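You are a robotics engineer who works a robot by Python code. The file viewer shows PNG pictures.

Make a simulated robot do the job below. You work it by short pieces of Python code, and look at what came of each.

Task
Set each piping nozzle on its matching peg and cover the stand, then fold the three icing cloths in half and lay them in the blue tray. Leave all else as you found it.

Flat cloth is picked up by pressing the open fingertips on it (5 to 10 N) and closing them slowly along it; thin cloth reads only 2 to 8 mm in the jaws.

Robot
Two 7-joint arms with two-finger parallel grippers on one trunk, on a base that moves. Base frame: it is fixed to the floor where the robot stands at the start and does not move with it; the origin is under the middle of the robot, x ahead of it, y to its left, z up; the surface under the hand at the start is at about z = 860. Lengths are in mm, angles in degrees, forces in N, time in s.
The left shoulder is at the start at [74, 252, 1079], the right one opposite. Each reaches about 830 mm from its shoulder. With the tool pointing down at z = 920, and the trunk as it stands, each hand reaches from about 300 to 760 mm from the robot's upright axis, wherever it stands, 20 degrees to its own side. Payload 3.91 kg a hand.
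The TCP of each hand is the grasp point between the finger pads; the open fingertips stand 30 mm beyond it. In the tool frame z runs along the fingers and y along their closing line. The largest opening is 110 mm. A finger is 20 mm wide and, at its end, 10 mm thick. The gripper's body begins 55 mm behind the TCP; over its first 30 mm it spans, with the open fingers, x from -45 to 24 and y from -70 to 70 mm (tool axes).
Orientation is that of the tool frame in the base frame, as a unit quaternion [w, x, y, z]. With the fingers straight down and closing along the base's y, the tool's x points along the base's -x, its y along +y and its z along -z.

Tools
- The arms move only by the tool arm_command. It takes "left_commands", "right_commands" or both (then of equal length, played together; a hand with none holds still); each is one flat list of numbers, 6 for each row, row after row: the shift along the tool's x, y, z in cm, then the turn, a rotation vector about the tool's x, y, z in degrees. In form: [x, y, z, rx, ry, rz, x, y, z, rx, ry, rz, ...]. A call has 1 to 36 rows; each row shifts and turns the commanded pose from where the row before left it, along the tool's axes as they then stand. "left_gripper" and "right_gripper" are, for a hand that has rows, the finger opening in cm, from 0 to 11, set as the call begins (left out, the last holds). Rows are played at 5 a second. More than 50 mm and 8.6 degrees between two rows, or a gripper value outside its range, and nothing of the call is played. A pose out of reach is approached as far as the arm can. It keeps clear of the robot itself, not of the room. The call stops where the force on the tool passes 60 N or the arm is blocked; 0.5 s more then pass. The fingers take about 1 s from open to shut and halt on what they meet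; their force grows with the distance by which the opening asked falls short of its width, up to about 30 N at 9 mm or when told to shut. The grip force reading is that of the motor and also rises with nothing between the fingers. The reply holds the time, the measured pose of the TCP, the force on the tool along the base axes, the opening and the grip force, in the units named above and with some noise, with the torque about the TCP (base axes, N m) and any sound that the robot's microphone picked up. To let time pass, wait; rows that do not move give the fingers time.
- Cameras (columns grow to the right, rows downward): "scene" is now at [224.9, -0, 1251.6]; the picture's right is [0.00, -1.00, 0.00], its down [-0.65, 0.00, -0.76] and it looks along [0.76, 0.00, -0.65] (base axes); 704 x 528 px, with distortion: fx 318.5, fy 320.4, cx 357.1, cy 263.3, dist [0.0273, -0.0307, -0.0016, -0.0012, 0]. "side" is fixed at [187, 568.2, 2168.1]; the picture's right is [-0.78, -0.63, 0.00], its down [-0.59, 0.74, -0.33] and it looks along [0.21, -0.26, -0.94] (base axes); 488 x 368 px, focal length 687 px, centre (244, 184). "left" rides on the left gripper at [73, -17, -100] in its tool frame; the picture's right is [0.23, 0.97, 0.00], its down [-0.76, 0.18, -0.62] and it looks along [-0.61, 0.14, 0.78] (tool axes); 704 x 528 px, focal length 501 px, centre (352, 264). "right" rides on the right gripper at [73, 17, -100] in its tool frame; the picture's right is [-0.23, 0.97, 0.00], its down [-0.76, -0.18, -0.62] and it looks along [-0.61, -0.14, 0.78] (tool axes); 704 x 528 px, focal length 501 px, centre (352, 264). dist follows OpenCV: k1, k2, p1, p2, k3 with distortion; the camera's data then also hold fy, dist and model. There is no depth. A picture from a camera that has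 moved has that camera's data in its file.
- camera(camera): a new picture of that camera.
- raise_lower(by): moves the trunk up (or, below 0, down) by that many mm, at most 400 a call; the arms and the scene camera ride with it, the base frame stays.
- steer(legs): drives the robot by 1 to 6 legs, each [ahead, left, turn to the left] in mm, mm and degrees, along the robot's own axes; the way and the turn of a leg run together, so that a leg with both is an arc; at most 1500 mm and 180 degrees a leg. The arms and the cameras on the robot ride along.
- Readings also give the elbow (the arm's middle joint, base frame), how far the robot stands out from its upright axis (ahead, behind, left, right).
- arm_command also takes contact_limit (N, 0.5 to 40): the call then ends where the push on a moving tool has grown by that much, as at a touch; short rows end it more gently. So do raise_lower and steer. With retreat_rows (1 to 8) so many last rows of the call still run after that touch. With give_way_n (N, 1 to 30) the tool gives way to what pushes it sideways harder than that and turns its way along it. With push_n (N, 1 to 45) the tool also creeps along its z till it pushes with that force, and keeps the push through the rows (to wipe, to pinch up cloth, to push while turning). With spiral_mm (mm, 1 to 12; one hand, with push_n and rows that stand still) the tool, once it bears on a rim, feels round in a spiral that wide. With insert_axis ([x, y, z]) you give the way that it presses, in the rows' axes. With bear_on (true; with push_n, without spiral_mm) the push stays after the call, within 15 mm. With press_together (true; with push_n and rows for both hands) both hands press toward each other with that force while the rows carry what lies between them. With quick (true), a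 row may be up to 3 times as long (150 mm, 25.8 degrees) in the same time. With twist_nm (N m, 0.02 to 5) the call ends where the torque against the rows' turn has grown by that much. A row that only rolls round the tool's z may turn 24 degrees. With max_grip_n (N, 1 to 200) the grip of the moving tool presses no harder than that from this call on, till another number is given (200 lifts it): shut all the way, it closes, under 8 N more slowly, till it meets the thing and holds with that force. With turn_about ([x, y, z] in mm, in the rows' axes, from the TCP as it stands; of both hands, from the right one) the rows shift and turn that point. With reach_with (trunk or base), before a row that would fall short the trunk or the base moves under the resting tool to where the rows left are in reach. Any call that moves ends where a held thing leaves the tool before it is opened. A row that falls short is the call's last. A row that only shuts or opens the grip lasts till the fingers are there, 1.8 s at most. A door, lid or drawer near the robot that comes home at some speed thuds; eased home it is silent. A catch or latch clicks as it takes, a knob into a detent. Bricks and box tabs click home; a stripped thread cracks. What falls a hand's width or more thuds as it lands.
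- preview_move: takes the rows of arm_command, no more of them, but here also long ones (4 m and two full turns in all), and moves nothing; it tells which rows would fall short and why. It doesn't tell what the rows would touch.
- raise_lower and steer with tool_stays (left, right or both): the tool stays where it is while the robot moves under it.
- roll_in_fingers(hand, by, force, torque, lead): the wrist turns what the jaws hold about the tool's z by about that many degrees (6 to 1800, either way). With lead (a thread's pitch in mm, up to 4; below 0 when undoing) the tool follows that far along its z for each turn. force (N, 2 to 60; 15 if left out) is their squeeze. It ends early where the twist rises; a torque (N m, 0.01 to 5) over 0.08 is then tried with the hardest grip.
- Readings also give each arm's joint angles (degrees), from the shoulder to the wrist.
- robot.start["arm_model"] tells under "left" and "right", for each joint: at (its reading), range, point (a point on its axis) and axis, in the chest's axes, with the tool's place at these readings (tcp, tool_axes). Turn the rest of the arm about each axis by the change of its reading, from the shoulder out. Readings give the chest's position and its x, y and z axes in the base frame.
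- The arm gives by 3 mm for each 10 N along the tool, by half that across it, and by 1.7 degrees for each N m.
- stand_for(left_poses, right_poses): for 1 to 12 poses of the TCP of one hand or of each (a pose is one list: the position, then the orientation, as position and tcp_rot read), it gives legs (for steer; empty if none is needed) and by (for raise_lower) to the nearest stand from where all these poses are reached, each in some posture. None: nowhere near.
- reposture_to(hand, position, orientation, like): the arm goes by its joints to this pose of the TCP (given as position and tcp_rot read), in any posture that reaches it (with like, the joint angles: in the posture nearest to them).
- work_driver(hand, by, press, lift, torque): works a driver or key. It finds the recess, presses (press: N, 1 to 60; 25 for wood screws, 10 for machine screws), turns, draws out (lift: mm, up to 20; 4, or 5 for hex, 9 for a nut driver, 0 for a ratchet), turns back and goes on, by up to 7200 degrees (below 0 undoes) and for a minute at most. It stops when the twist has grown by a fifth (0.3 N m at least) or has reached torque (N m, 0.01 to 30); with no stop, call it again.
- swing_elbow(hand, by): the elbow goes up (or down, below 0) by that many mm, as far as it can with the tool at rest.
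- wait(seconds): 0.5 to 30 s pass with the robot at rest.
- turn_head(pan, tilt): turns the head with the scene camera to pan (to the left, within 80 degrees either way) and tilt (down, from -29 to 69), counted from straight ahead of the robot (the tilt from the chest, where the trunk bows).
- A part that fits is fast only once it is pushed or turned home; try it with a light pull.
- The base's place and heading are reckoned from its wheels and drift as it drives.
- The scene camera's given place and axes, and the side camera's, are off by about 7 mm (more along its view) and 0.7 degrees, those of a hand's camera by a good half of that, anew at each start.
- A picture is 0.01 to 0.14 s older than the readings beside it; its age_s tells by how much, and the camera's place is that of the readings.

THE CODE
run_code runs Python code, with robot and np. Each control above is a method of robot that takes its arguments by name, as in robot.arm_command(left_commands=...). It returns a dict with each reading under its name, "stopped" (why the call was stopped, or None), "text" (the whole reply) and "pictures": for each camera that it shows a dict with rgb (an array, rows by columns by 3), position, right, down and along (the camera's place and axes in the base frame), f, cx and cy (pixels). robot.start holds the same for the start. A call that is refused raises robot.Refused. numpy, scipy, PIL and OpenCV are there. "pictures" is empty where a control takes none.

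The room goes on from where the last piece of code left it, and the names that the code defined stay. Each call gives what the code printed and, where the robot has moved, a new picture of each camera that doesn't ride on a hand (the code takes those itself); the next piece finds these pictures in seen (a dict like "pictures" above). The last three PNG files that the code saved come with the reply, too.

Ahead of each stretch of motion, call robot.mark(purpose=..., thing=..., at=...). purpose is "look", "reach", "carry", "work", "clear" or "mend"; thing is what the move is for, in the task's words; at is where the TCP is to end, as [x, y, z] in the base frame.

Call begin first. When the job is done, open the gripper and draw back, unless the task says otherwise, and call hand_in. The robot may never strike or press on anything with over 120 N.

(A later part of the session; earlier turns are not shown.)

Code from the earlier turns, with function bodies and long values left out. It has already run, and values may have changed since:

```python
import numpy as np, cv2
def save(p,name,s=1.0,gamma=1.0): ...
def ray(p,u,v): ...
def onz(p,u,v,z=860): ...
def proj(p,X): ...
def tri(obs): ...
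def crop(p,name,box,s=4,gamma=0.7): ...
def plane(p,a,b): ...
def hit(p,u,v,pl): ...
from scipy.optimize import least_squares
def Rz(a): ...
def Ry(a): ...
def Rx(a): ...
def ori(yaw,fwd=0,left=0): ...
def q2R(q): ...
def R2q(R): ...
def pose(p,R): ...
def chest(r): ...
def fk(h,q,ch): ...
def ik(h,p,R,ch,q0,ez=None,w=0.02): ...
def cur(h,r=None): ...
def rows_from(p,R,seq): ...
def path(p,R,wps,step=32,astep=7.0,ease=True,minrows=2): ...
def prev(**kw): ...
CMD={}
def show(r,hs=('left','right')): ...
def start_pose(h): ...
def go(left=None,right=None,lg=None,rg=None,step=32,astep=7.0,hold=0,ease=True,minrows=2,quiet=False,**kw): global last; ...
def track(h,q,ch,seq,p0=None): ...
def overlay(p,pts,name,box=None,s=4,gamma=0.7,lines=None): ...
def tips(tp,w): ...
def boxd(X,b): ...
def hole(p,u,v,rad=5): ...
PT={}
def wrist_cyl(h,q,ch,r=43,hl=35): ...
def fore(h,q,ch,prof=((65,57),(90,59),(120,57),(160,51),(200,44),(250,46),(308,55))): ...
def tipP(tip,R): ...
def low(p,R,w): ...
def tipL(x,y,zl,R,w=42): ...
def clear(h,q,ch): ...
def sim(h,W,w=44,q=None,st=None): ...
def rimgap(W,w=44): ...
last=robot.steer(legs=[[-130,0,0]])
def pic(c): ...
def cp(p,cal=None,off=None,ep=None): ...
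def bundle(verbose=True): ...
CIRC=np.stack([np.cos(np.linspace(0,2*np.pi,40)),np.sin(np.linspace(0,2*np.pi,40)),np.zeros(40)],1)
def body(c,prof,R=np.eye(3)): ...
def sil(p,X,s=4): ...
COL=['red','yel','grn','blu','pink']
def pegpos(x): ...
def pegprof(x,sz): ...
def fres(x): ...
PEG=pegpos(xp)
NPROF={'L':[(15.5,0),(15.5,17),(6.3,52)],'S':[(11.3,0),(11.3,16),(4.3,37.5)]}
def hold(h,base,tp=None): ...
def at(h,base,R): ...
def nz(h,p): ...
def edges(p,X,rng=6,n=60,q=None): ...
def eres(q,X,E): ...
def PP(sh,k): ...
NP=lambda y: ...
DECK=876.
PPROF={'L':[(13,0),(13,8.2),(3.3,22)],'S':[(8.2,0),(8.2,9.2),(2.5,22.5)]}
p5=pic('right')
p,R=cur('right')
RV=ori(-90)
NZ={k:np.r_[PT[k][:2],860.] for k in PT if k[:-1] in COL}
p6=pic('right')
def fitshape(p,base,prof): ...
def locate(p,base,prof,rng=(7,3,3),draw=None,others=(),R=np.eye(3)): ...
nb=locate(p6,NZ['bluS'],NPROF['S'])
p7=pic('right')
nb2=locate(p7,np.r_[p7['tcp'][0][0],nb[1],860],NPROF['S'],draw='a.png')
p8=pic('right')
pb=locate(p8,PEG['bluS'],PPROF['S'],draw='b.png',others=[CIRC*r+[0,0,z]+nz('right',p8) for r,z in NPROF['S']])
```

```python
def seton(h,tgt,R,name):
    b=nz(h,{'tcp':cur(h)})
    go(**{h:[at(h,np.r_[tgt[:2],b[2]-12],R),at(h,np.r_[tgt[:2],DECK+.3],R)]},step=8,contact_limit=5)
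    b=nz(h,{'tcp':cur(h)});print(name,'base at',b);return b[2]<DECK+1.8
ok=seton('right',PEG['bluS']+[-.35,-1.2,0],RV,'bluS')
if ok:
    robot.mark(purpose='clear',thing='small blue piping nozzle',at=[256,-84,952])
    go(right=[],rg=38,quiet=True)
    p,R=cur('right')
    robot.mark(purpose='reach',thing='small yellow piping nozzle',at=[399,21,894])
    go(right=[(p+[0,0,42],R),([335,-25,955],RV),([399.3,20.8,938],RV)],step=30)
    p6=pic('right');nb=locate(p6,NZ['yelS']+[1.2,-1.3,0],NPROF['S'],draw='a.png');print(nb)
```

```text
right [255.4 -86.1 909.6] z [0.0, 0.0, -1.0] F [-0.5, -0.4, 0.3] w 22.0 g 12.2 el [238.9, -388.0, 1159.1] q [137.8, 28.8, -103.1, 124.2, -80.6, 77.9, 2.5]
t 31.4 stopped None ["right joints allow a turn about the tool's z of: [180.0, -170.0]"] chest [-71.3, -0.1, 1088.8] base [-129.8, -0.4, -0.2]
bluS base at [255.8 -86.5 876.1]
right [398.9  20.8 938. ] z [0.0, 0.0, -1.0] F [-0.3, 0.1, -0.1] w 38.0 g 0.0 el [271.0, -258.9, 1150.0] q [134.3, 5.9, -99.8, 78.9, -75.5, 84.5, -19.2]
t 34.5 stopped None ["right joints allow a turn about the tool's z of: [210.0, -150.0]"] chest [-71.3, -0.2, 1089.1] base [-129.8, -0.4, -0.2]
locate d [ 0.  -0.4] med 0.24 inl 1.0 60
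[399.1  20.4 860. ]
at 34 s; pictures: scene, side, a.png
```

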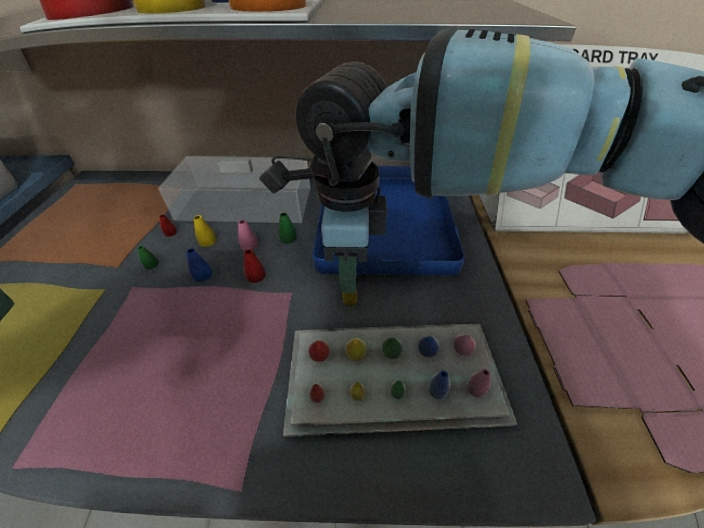

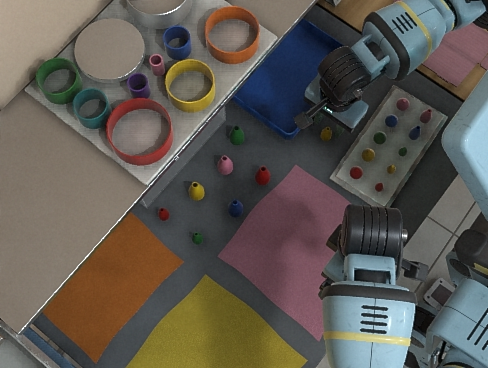

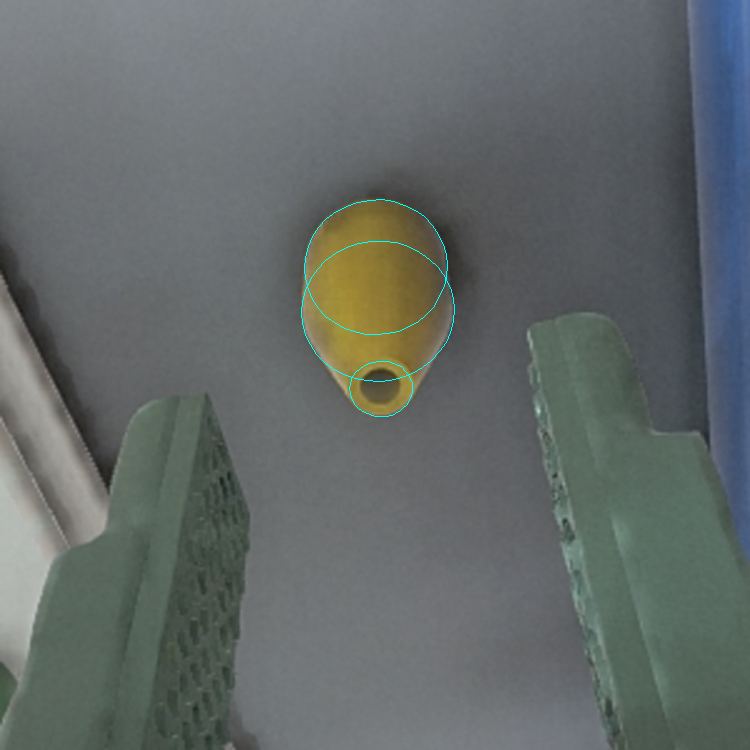

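```python
go(right=[(nb+[0,0,34],RV)],step=16,quiet=True)
go(right=[],rg=0,max_grip_n=15)
p7=pic('right');nb2=locate(p7,np.r_[p7['tcp'][0][0],nb[1],860],NPROF['S']);print(nb2)
hold('right',nb2,p7['tcp'])
robot.mark(purpose='carry',thing='small yellow piping nozzle',at=(PEG['yelS']+[0,0,34]).tolist())
go(right=[at('right',nb2+[-3,0,30],RV),at('right',[335,14,912],RV),at('right',PEG['yelS']+[-.3,-1.2,34],RV)],step=28)
p8=pic('right');pb=locate(p8,PEG['yelS'],PPROF['S'],draw='b.png',others=[CIRC*r+[0,0,z]+nz('right',p8) for r,z in NPROF['S']]);print(pb,nz('right',p8))
ds=[pb-PEG['yelS']]+[locate(p8,PEG[k],PPROF[k[-1]])-PEG[k] for k in('yelL','grnL','grnS')]
d=np.median(ds,0);print(d)
if np.linalg.norm(d)<3.5: ok=seton('right',PEG['yelS']+d,RV,'yelS')
```

```text
right [398.9  20.8 894.1] z [0.003, 0.0, -1.0] F [-0.3, -0.1, 0.2] w 21.8 g 14.9 el [275.0, -259.1, 1126.8] q [130.6, 5.9, -102.0, 79.8, -78.9, 80.9, -18.3]
t 37.0 stopped None ['left_mean force: [-0.3, 0.07, 0.04]', 'right_mean force: [-0.4, -0.05, 0.19]', "right joints allow a turn about the tool's z of: [210.0, -150.0]"] chest [-71.3, -0.1, 1089.1] base [-129.8, -0.4, -0.2]
locate d [ 0.4 -0. ] med 0.24 inl 0.9 58
[399.3  20.4 860. ]
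right [248.1   6.9 943.8] z [0.003, -0.0, -1.0] F [-0.3, -0.3, 0.0] w 21.8 g 14.8 el [259.1, -297.9, 1183.0] q [140.2, 12.6, -98.2, 113.3, -74.4, 79.4, 7.6]
t 39.2 stopped None ["right joints allow a turn about the tool's z of: [180.0, -180.0]"] chest [-71.4, -0.2, 1089.0] base [-129.8, -0.4, -0.2]
locate d [1.  2.1] med 0.92 inl 0.64 43
[250.6   9.1 876. ] [248.5   6.5 909.7]
locate d [ 0.7 -0.4] med 0.23 inl 0.92 60
locate d [ 0.6 -0.4] med 0.26 inl 0.77 60
locate d [ 0.5 -0.1] med 0.57 inl 0.6 38
[ 0.6 -0.2  0. ]
right [250.    7.  910.9] z [0.001, -0.004, -1.0] F [-0.5, -3.3, 1.4] w 21.8 g 14.8 el [265.1, -292.9, 1164.0] q [137.2, 11.8, -101.1, 113.5, -78.6, 77.2, 8.5]
t 41.1 stopped None ["right joints allow a turn about the tool's z of: [180.0, -180.0]"] chest [-71.4, -0.5, 1089.0] base [-129.8, -0.4, -0.2]
yelS base at [250.3   6.4 876.8]
at 41 s; pictures: scene, side, b.png
```

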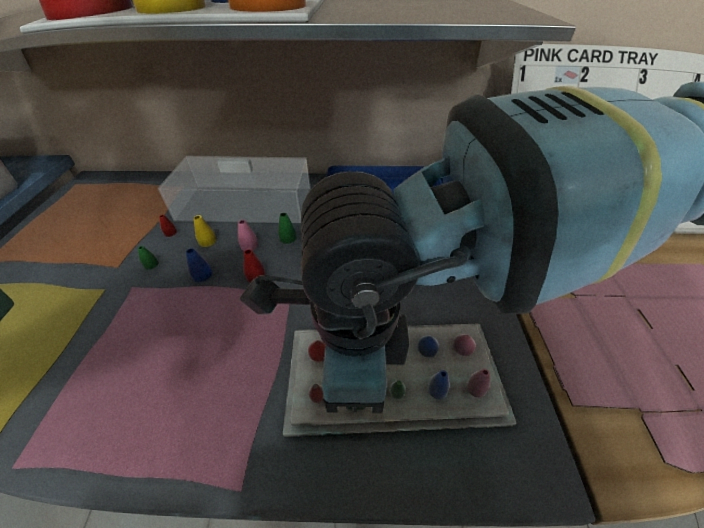

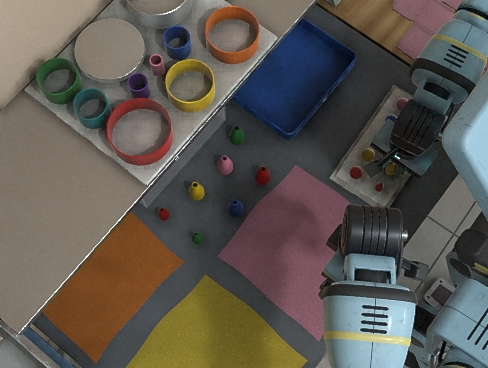

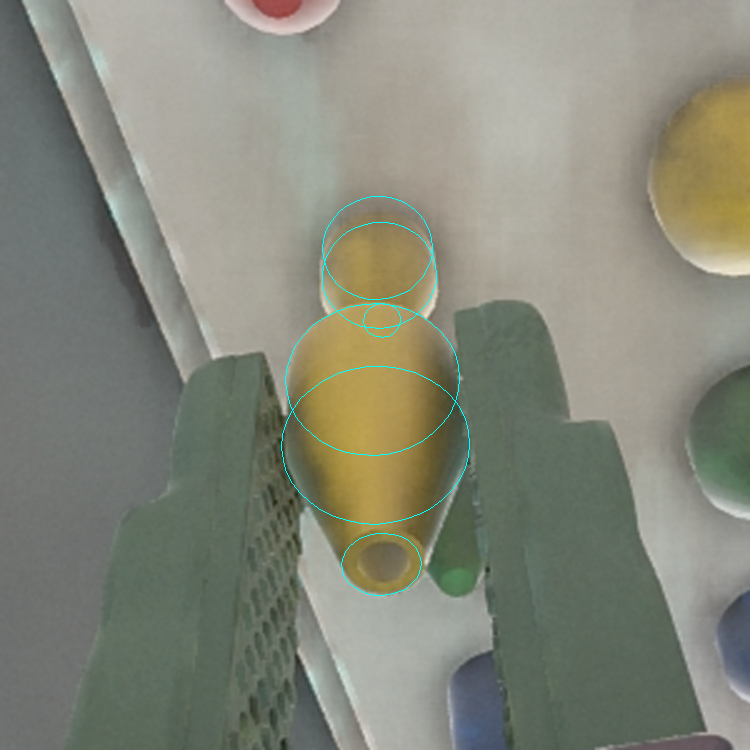

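```python
robot.mark(purpose='clear',thing='small yellow piping nozzle',at=[290,-370,990])
go(right=[],rg=38,quiet=True)
p,R=cur('right')
go(right=[(p+[0,0,48],R),([265,-120,985],RV),([280,-370,990],RV)],step=38)
RP=ori(180,fwd=20);RQ=Rz(-90+3.6)@RP
def grasp(k,base=None):
    b=NZ[k] if base is None else base
    tip=np.array([b[0]+1.5,b[1],867.5]);return tip-30*RP[:,2]
ch=chest(last)
hv=grasp('bluL')+[-30,0,45]
for ez in(1170,1120):
    q,e,pts=ik('left',hv,RP,ch,[130,30,-100,90,-80,70,20],ez);print(q,e,pts[3])
    q0=np.array(last['left_joint angles'])
    for t in np.linspace(0,1,7):
        pp,RR,pt=fk('left',q0+(q-q0)*t,ch);print('  ',pp,pt[3],RR[:,2],np.round(clear('left',q0+(q-q0)*t,ch)))
    W=[(grasp('bluL'),RP),(grasp('bluL')+[-20,-10,50],RP),([320,-20,975],RQ),([309,-70,915],RQ),([309,-70,975],RQ),(grasp('grnL')+[-50,0,40],RP),(grasp('grnL'),RP)]
    o=track('left',q,ch,path(hv,RP,W));A=np.array([x[0] for x in o]);print(A.min(0),A.max(0),min(clear('left',x[0],ch)[0] for x in o))
```

```text
right [ 279.4 -370.3  988.1] z [-0.003, 0.008, -1.0] F [-0.5, 0.1, 0.5] w 37.8 g 0.0 el [48.1, -566.9, 1120.9] q [145.1, 75.4, -98.5, 120.7, -76.9, 99.2, -44.4]
t 44.9 stopped None ["right joints allow a turn about the tool's z of: [210.0, -120.0]"] chest [-71.4, -0.2, 1089.4] base [-129.8, -0.4, -0.2]
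[ 149.1   53.2 -117.5  114.8  -94.8   68.9   61.6] 0.006852195210023456 [ 149.7  501.3 1169.9]
   [ 198.7  283.4 1111.9] [  15.4  527.1 1255.6] [-0. -0. -1.] [250. 415.]
   [ 223.1  354.9 1092.1] [ -38.9  562.4 1201.4] [ 0.1 -0.2 -1. ] [245. 376.]
   [ 251.2  386.5 1046.9] [ -46.5  581.7 1131.2] [ 0.2 -0.3 -0.9] [232. 327.]
   [292.7 365.2 997.6] [  -8.1  582.8 1076.5] [ 0.2 -0.4 -0.9] [195. 296.]
   [336.  309.3 962.4] [  56.6  566.9 1062.1] [ 0.2 -0.4 -0.9] [152. 288.]
   [371.1 260.9 942.1] [ 118.4  538.  1096.3] [ 0.2 -0.3 -0.9] [125. 297.]
   [405.6 264.1 940.7] [ 149.7  501.3 1169.9] [ 0.3  0.  -0.9] [115. 304.]
[ 136.3   12.9 -119.2   79.9  -98.1   57.4   -3.3] [149.4  51.7 -98.8 118.6 -72.1  68.6  65.1] 39.14063237356338
[ 133.6   56.1  -98.1  114.8 -100.1   78.9   60.3] 0.005726308902938371 [ 154.5  510.4 1120. ]
   [ 198.7  283.4 1111.9] [  15.4  527.1 1255.6] [-0. -0. -1.] [250. 415.]
   [ 222.8  355.7 1094.4] [ -34.5  560.8 1204.7] [ 0.1 -0.1 -1. ] [245. 378.]
   [ 247.6  395.5 1052.6] [ -45.3  580.4 1138.7] [ 0.2 -0.2 -1. ] [234. 333.]
   [ 284.9  389.5 1003.1] [ -16.   583.8 1081.7] [ 0.2 -0.3 -0.9] [202. 298.]
   [329.2 346.  964.8] [  41.4  571.3 1054.4] [ 0.2 -0.3 -0.9] [160. 288.]
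   [369.6 292.9 944. ] [ 105.8  545.5 1067.9] [ 0.2 -0.2 -0.9] [128. 293.]
   [405.6 264.1 940.7] [ 154.5  510.4 1120. ] [ 0.3  0.  -0.9] [115. 298.]
[ 126.5   14.  -102.    79.9 -104.    67.6   -0.7] [135.3  54.8 -88.  118.6 -79.6  78.8  64.4] 39.01463792233275
at 45 s; pictures: scene, side
```

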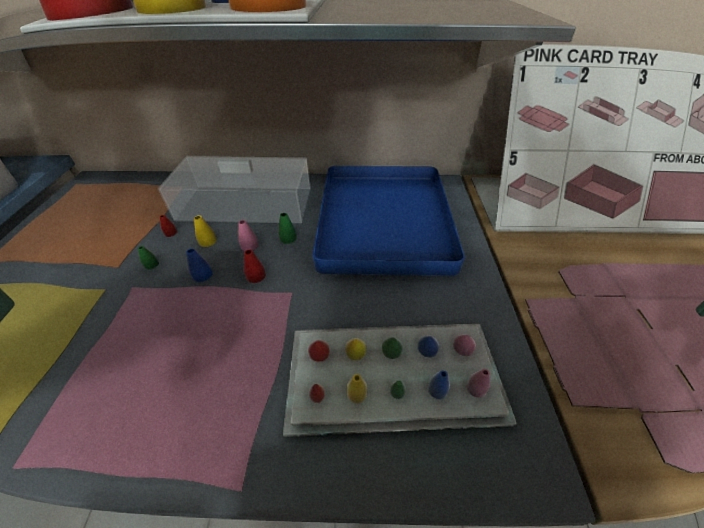

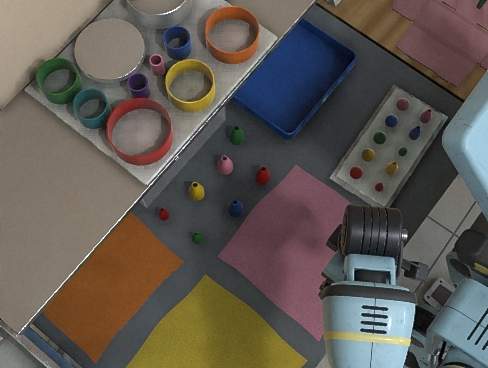

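```python
hv=grasp('bluL')+[-45,0,65]
q,e,pts=ik('left',hv,RP,ch,[133,55,-100,115,-100,78,60],1145)
robot.mark(purpose='reach',thing='large blue piping nozzle',at=grasp('bluL').tolist())
last=robot.reposture_to(hand='left',position=[float(x) for x in hv],orientation=R2q(RP),like=[float(x) for x in q]);show(last,['left']);CMD['left']=(hv,RP)
p6=pic('left');save(p6,'left.png',1.5,0.8)
for k in('bluL','redL'):print(k,fitshape(p6,NZ[k],NPROF['L']).round(2).tolist())
nb=locate(p6,NZ['bluL'],NPROF['L'],draw='a.png');print(nb)
```

```text
left [390.5 263.9 960.1] z [0.341, 0.002, -0.94] F [-0.2, -0.1, -0.2] w 110.0 g 0.1 el [144.0, 513.0, 1143.0] q [141.5, 56.8, -103.6, 117.5, -96.2, 78.3, 61.7]
t 50.4 stopped None [] chest [-71.3, -0.1, 1088.9] base [-129.8, -0.3, -0.2]
bluL [-1.98, -2.2, 15.09, 19.34, 6.3, 52.0]
redL [-2.49, -0.25, 15.28, 15.24, 5.83, 52.47]
locate d [-1.7 -2.3] med 0.47 inl 0.89 54
[442.6 261.8 860. ]
at 50 s; pictures: scene, side, left.png, a.png
```

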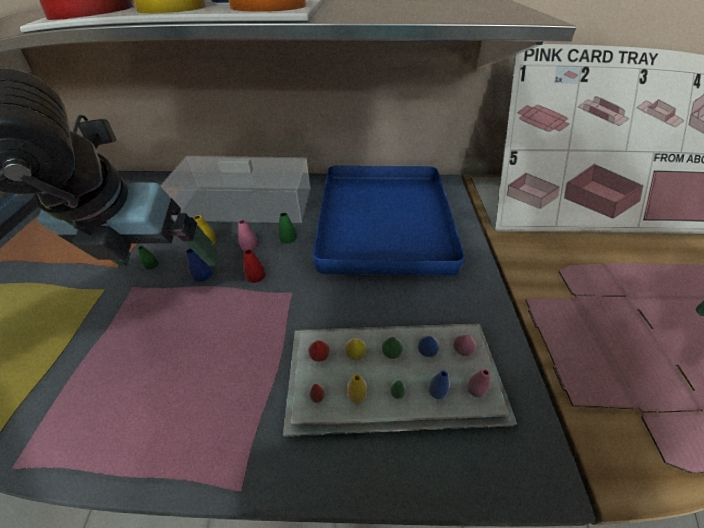

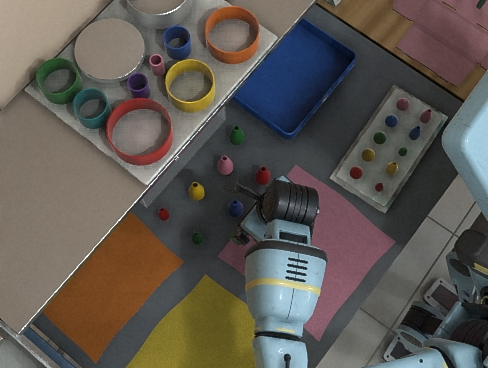

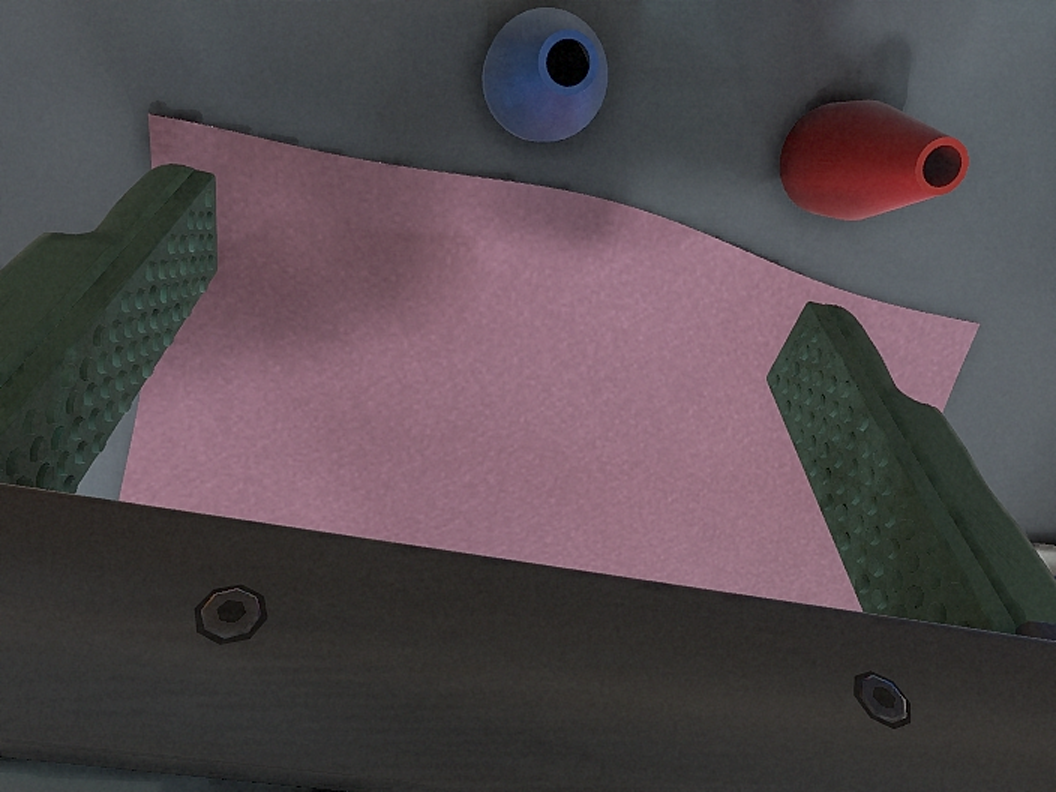

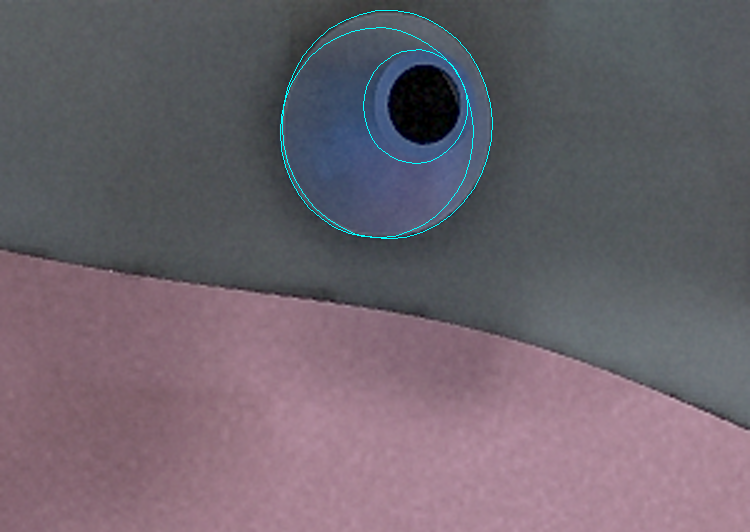

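```python
NPROF['L']=[(15.2,0),(15.2,17),(6.0,52.2)]
NAME=lambda k:('large ' if k[-1]=='L' else 'small ')+dict(red='red',yel='yellow',grn='green',blu='blue',pink='pink')[k[:-1]]+' piping nozzle'
def grip(k,nb):
    go(left=[],lg=0,max_grip_n=15)
    p7=pic('left');nb2=locate(p7,np.r_[nb[0],p7['tcp'][0][1],860],NPROF[k[-1]],draw='a.png');print('held',nb2,p7['tcp'][0])
    hold('left',nb2,p7['tcp']);return nb2
def pegfix(k,others):
    p8=pic('left');pb=locate(p8,PEG[k]+PD,PPROF[k[-1]],draw='b.png',others=[CIRC*r+[0,0,z]+nz('left',p8) for r,z in NPROF[k[-1]]]);print(pb,nz('left',p8))
    ds=[pb-PEG[k]]+[locate(p8,PEG[o]+PD,PPROF[o[-1]])-PEG[o] for o in others]
    return p8,np.array(ds)
PD=np.zeros(3)
g=grasp('bluL',nb)
go(left=[(g+[-14,0,28],RP),(g,RP)],lg=46,step=18)
nb2=grip('bluL',nb)
if last['left_grip_width']>26:
    robot.mark(purpose='carry',thing=NAME('bluL'),at=at('left',PEG['bluL'],RQ)[0].tolist())
    W=[at('left',nb2+[-12,-3,35],RP),at('left',[375,130,930],Rz(-40)@RP),at('left',[325,-40,925],Rz(-80)@RP),at('left',PEG['bluL']+[0,0,34],RQ)]
    print(prev(left=W));go(left=W,step=34)
    p8,ds=pegfix('bluL',['pinkL','grnL']);print(ds)
    save(p8,'left.png',1.5,0.8)
```

```text
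left [433.9 262.2 895.4] z [0.341, 0.0, -0.94] F [0.0, -0.2, -0.1] w 46.4 g 0.1 el [172.0, 495.1, 1121.1] q [134.3, 52.0, -107.4, 108.7, -101.9, 70.0, 59.8]
t 52.1 stopped None ["left joints allow a turn about the tool's z of: [230.0, -110.0]"] chest [-71.3, -0.3, 1088.6] base [-129.8, -0.4, -0.2]
left [433.8 262.1 895.5] z [0.341, 0.0, -0.94] F [-0.4, 0.1, -0.1] w 31.4 g 14.2 el [172.0, 495.1, 1121.1] q [134.3, 52.0, -107.4, 108.7, -102.0, 70.0, 59.8]
t 53.3 stopped None ['left_mean force: [-0.14, -0.06, -0.02]', 'right_mean force: [-0.54, -0.64, 0.49]', "left joints allow a turn about the tool's z of: [230.0, -110.0]"] chest [-71.4, -0.3, 1088.6] base [-129.8, -0.4, -0.2]
locate d [ 1.1 -0.2] med 0.46 inl 0.85 60
held [443.7 261.9 860. ] [433.8 262.1 895.5]
every row is in reach
left [307.9 -71.1 945.2] z [0.018, -0.346, -0.938] F [-0.5, 0.0, -0.2] w 31.4 g 14.2 el [271.9, 300.8, 1137.9] q [131.7, 13.9, -93.8, 103.7, -81.2, 66.1, 3.3]
t 57.0 stopped None ["left joints allow a turn about the tool's z of: [170.0, -200.0]"] chest [-71.5, -0.1, 1089.6] base [-129.8, -0.3, -0.2]
locate d [-1.   0.9] med 0.97 inl 0.57 35
[308.  -80.6 876. ] [308.2 -81.2 909.8]
locate d [-0.7  2.3] med 0.77 inl 0.61 29
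locate d [-3.6 -0.9] med 0.23 inl 0.86 56
[[-1.   0.9  0. ]
 [-0.7  2.3  0. ]
 [-3.6 -0.9  0. ]]
at 57 s; pictures: scene, side, a.png, b.png, left.png
```

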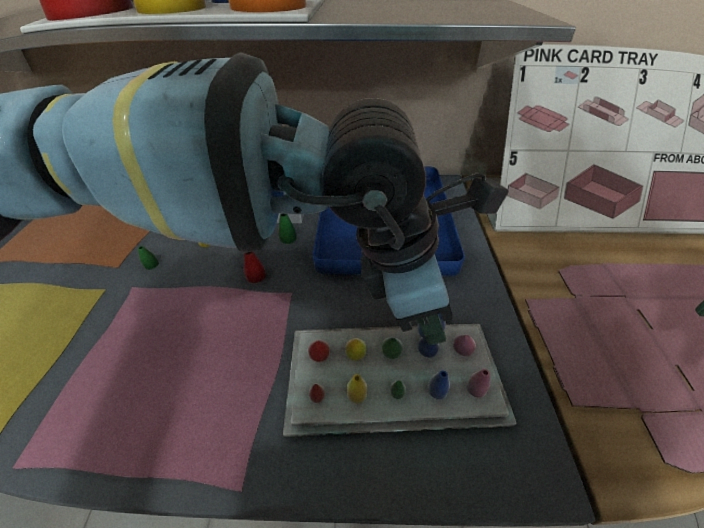

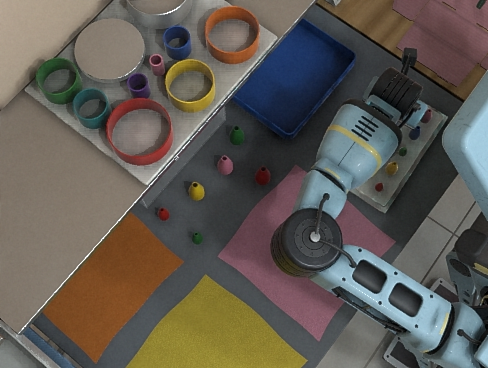

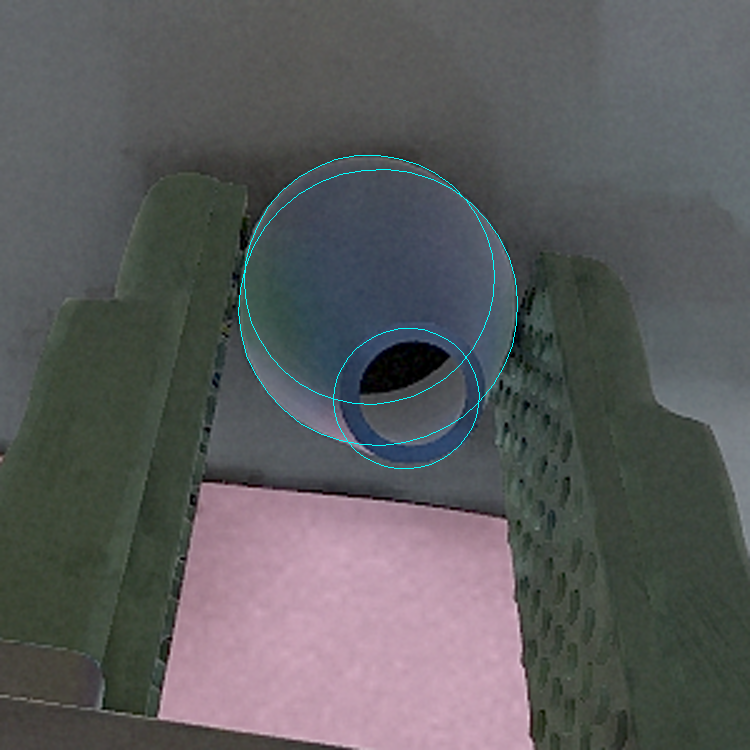

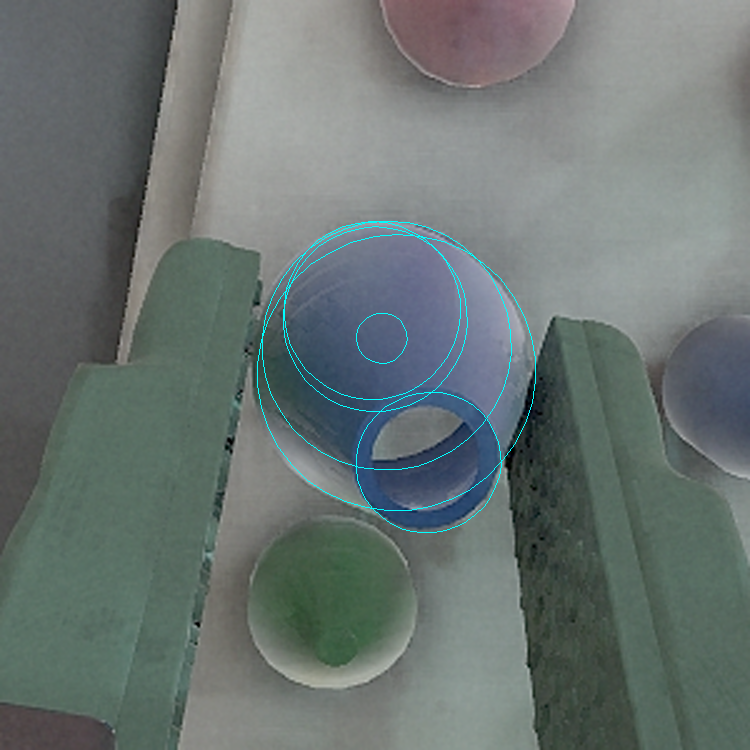

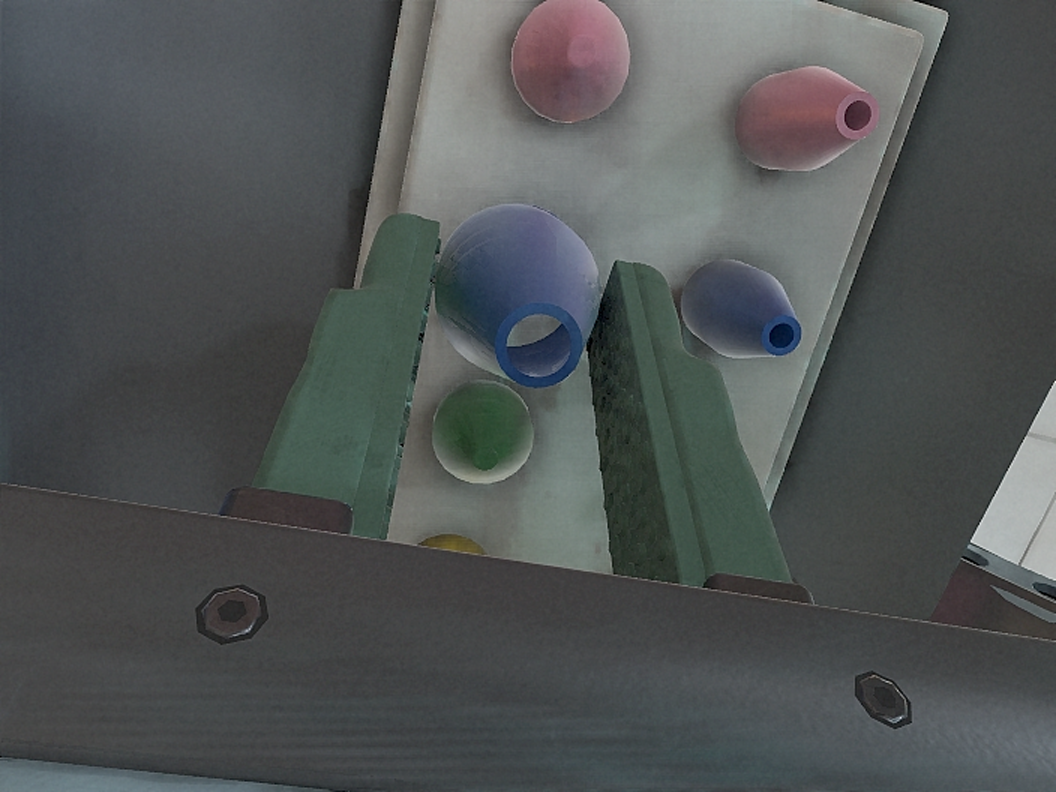

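```python
ON={'pinkS','bluS','yelS'}
def prof(k): return NPROF[k[-1]] if k in ON else PPROF[k[-1]]
def standfix(p,keys,d0,draw='b.png',h=None,k=None,rng=(9,4,3)):
    q=cp(p);d=np.array(d0,float)
    for r_ in rng:
        EE=[(o,edges(p,body(PEG[o]+d,prof(o)),r_)) for o in keys];EE=[(o,E) for o,E in EE if len(E)>12]
        f=lambda d:np.r_[np.concatenate([eres(q,body(PEG[o]+d,prof(o)),E) for o,E in EE]),d[2]*6]
        d=least_squares(f,d,loss='cauchy',f_scale=.8).x
    e=f(d);print('stand d',d,'inl',[(o,round(float((abs(eres(q,body(PEG[o]+d,prof(o)),E))<1.5).mean()),2)) for o,E in EE])
    if draw:
        L=[CIRC*r+[0,0,z]+PEG[o]+d for o in keys for r,z in prof(o)]
        if h:L+=[CIRC*r+[0,0,z]+nz(h,p) for r,z in NPROF[k[-1]][1:]]
        overlay(q,[],draw,(150,0,650,380),2.2,0.7,lines=L)
    return d
d=standfix(p8,['pinkL','grnL','pinkS','bluS'],[-3.6,-.9,0],h='left',k='bluL')
for o in['pinkL','grnL','pinkS','bluS']:print(o,locate(p8,PEG[o]+d*[1,1,0],prof(o))-PEG[o])
```

```text
stand d [-5.4  0.6 -3.7] inl [('pinkL', 0.94), ('grnL', 0.48), ('pinkS', 0.38), ('bluS', 0.92)]
locate d [0.3 0.1] med 0.46 inl 0.98 47
pinkL [-5.1  0.6  0. ]
locate d [ 1.7 -1.4] med 0.26 inl 0.87 60
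grnL [-3.7 -0.8  0. ]
locate d [1. 1.] med 0.74 inl 0.66 60
pinkS [-4.4  1.6  0. ]
locate d [ 1.8 -0.6] med 0.86 inl 0.55 60
bluS [-3.6 -0.1  0. ]
at 57 s; pictures: b.png
```

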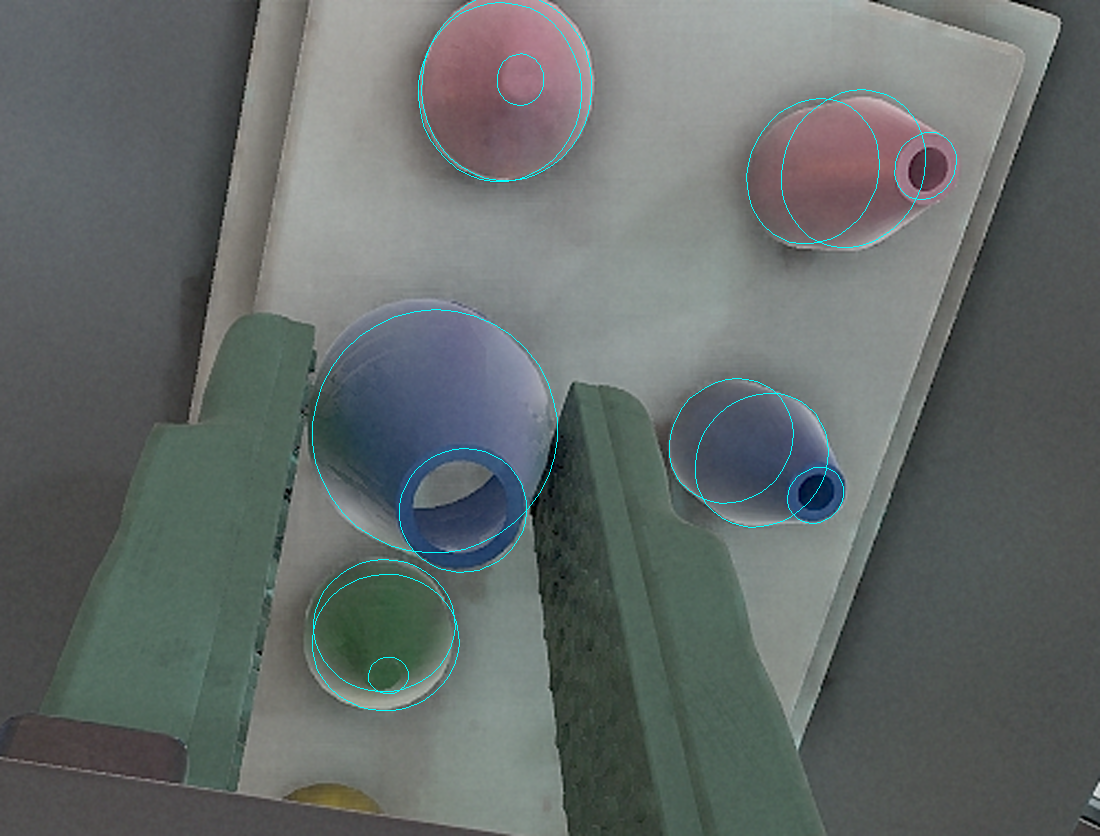

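```python
def seton(h,tgt,R,name,dz=0,cl=5):
    b=nz(h,{'tcp':cur(h)})
    go(**{h:[at(h,np.r_[tgt[:2],b[2]-12],R),at(h,np.r_[tgt[:2],DECK+dz],R)]},step=8,contact_limit=cl)
    b=nz(h,{'tcp':cur(h)});print(name,'base at',b);return b[2]<DECK+dz+2.5
PD=np.array([-4.4,-0.1,0])
ok=seton('left',PEG['bluL']+PD,RQ,'bluL',dz=-2.5)
p9=pic('left');save(p9,'left.png',1.5,0.8)
```

```text
left [303.4 -72.2 911. ] z [0.021, -0.343, -0.939] F [-0.2, -0.2, 0.7] w 31.4 g 13.5 el [274.9, 299.0, 1121.0] q [128.9, 13.5, -96.4, 105.0, -85.6, 63.6, 5.2]
t 59.3 stopped stopped in row 7 (left hand): the force on the tool changed by as much as was asked; the commanded pose now lies on the row's line, as far along as the tool got ["left joints allow a turn about the tool's z of: [170.0, -170.0]", "stopped in row 7 (left hand): the force on the tool changed by as much as was asked; the commanded pose now lies on the row's line, as far along as the tool got"] chest [-71.6, -0.2, 1089.6] base [-129.8, -0.4, -0.2]
bluL base at [303.8 -82.2 875.5]
at 59 s; pictures: scene, side, left.png
```

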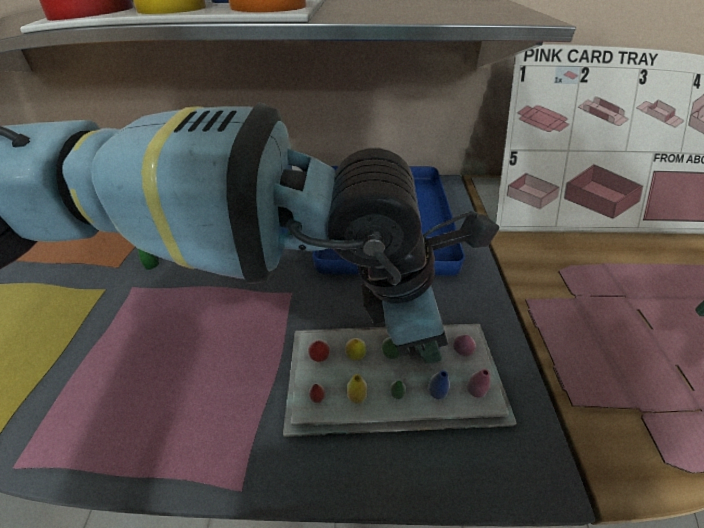

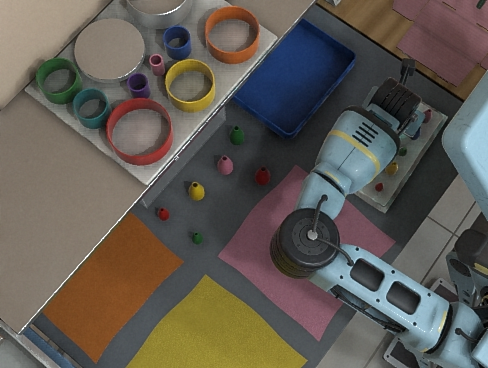

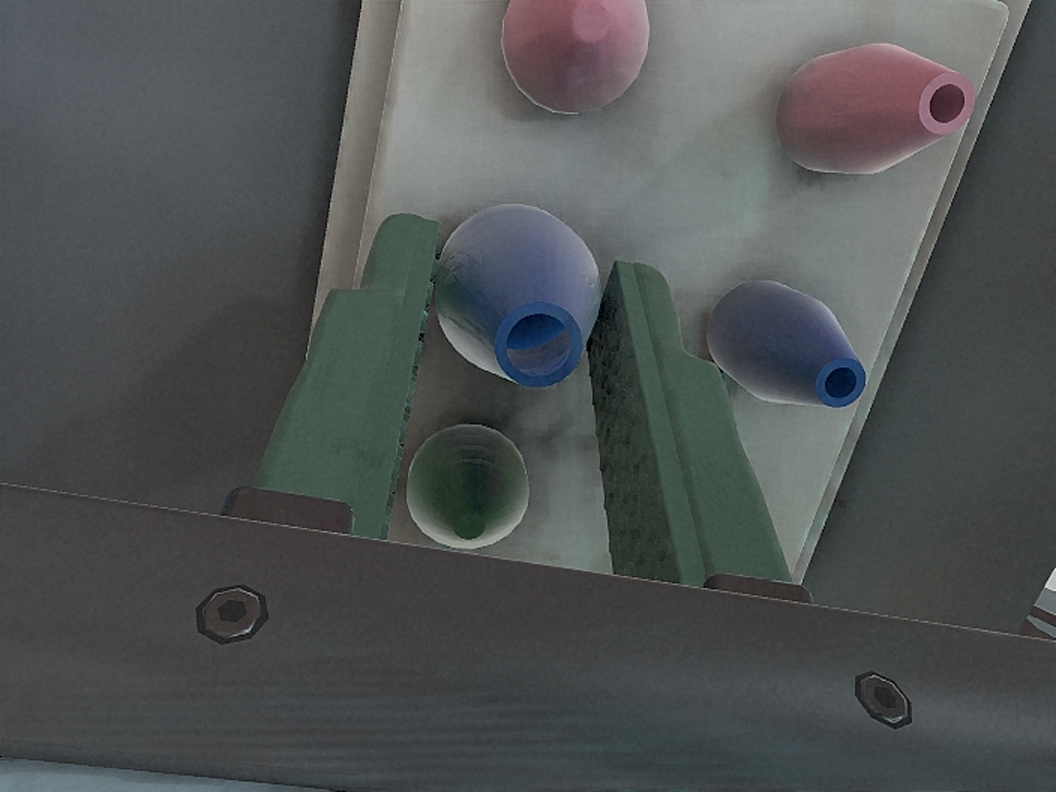

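```python
ND=np.array([-1.2,-1.5,0])
def letgo(k):
    p,R=cur('left')
    robot.mark(purpose='clear',thing=NAME(k),at=(p+[0,0,60]).tolist())
    go(left=[],lg=43 if k[-1]=='L' else 34,quiet=True);ON.add(k)
def fetch(k,op=46):
    p,R=cur('left');g=grasp(k,NZ[k]+ND)
    robot.mark(purpose='reach',thing=NAME(k),at=g.tolist())
    hv=g+[-16,0,42]
    mid=(p+hv)/2;mid[2]=975;mid[0]=min(mid[0],410)
    W=[(np.r_[p[:2]+[0,2],p[2]+52],R),(mid,Rz(-43)@RP),(hv,RP)]
    seq=path(*start_pose('left'),W);o=track('left',last['left_joint angles'],chest(last),seq);c=min(clear('left',x[0],chest(last))[0] for x in o);print('shelf',round(c))
    assert c>12
    go(left=W,step=36,quiet=True)
    p6=pic('left');nb=locate(p6,NZ[k]+ND,NPROF[k[-1]],rng=(10,4,3),draw='c.png');print(nb-NZ[k])
    assert np.linalg.norm(nb-NZ[k])<6
    go(left=[(grasp(k,nb),RP)],lg=op,step=16,quiet=True)
    nb2=grip(k,nb)
    assert last['left_grip_width']>(27 if k[-1]=='L' else 19)
    return nb2
def bring(k,nb2,keys,zc=938,first=(-14,0,45)):
    t=PEG[k]+PD
    robot.mark(purpose='carry',thing=NAME(k),at=at('left',t,RQ)[0].tolist())
    m=(nb2+t)/2;m[2]=zc;m[0]=min(m[0],400)
    u=(m-t)*[1,1,0];u/=np.linalg.norm(u)
    W=[at('left',nb2+first,RP),at('left',m,Rz(-45)@RP),at('left',np.r_[(t+u*16)[:2],zc],RQ),at('left',t+[0,0,34],RQ)]
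    seq=path(*start_pose('left'),W);o=track('left',last['left_joint angles'],chest(last),seq);c=min(clear('left',x[0],chest(last))[0] for x in o);print('shelf',round(c))
    assert c>12
    go(left=W,step=34)
    p8=pic('left');d=standfix(p8,keys,PD+[0,0,-2],h='left',k=k)
    dd={o:locate(p8,PEG[o]+d*[1,1,0],prof(o))-PEG[o] for o in keys};print(dd)
    return p8,d,dd
letgo('bluL');nb2=fetch('redL');p8,d,dd=bring('redL',nb2,['yelL','yelS','redS'],zc=915)
```

```text
shelf 109
locate d [0.4 1.5] med 0.25 inl 1.0 60
[-0.8 -0.   0. ]
left [434.3 177.  896.5] z [0.339, 0.004, -0.941] F [-0.3, 0.1, 0.0] w 31.4 g 14.1 el [218.0, 437.9, 1136.1] q [134.7, 39.1, -108.3, 106.9, -101.7, 70.6, 70.9]
t 66.0 stopped None ['left_mean force: [-0.32, -0.05, 0.1]', 'right_mean force: [-0.73, -0.52, -0.04]', "left joints allow a turn about the tool's z of: [240.0, -100.0]"] chest [-71.6, -0.1, 1090.6] base [-129.8, -0.4, -0.2]
locate d [-0.2 -0.4] med 0.54 inl 0.85 59
held [442.5 176.6 860. ] [434.3 177.  896.5]
shelf 103
left [296.3  65.8 946.4] z [0.025, -0.337, -0.941] F [-0.5, 0.0, -0.1] w 31.4 g 14.0 el [222.0, 429.9, 1142.0] q [134.7, 37.7, -96.8, 121.0, -78.9, 66.2, -4.1]
t 69.8 stopped None ["left joints allow a turn about the tool's z of: [170.0, -200.0]"] chest [-71.5, -0.4, 1089.7] base [-129.8, -0.4, -0.2]
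stand d [-4.9  0.4 -3.4] inl [('yelL', 0.79), ('yelS', 0.33), ('redS', 0.78)]
locate d [ 0.3 -0.4] med 0.26 inl 0.96 44
locate d [0.7 0.9] med 0.53 inl 0.66 60
locate d [ 1.6 -0.2] med 0.47 inl 0.92 60
{'yelL': array([-4.6,  0. ,  0. ]), 'yelS': array([-4.2,  1.3,  0. ]), 'redS': array([-3.3,  0.2,  0. ])}
at 70 s; pictures: scene, side, c.png, a.png, b.png
```

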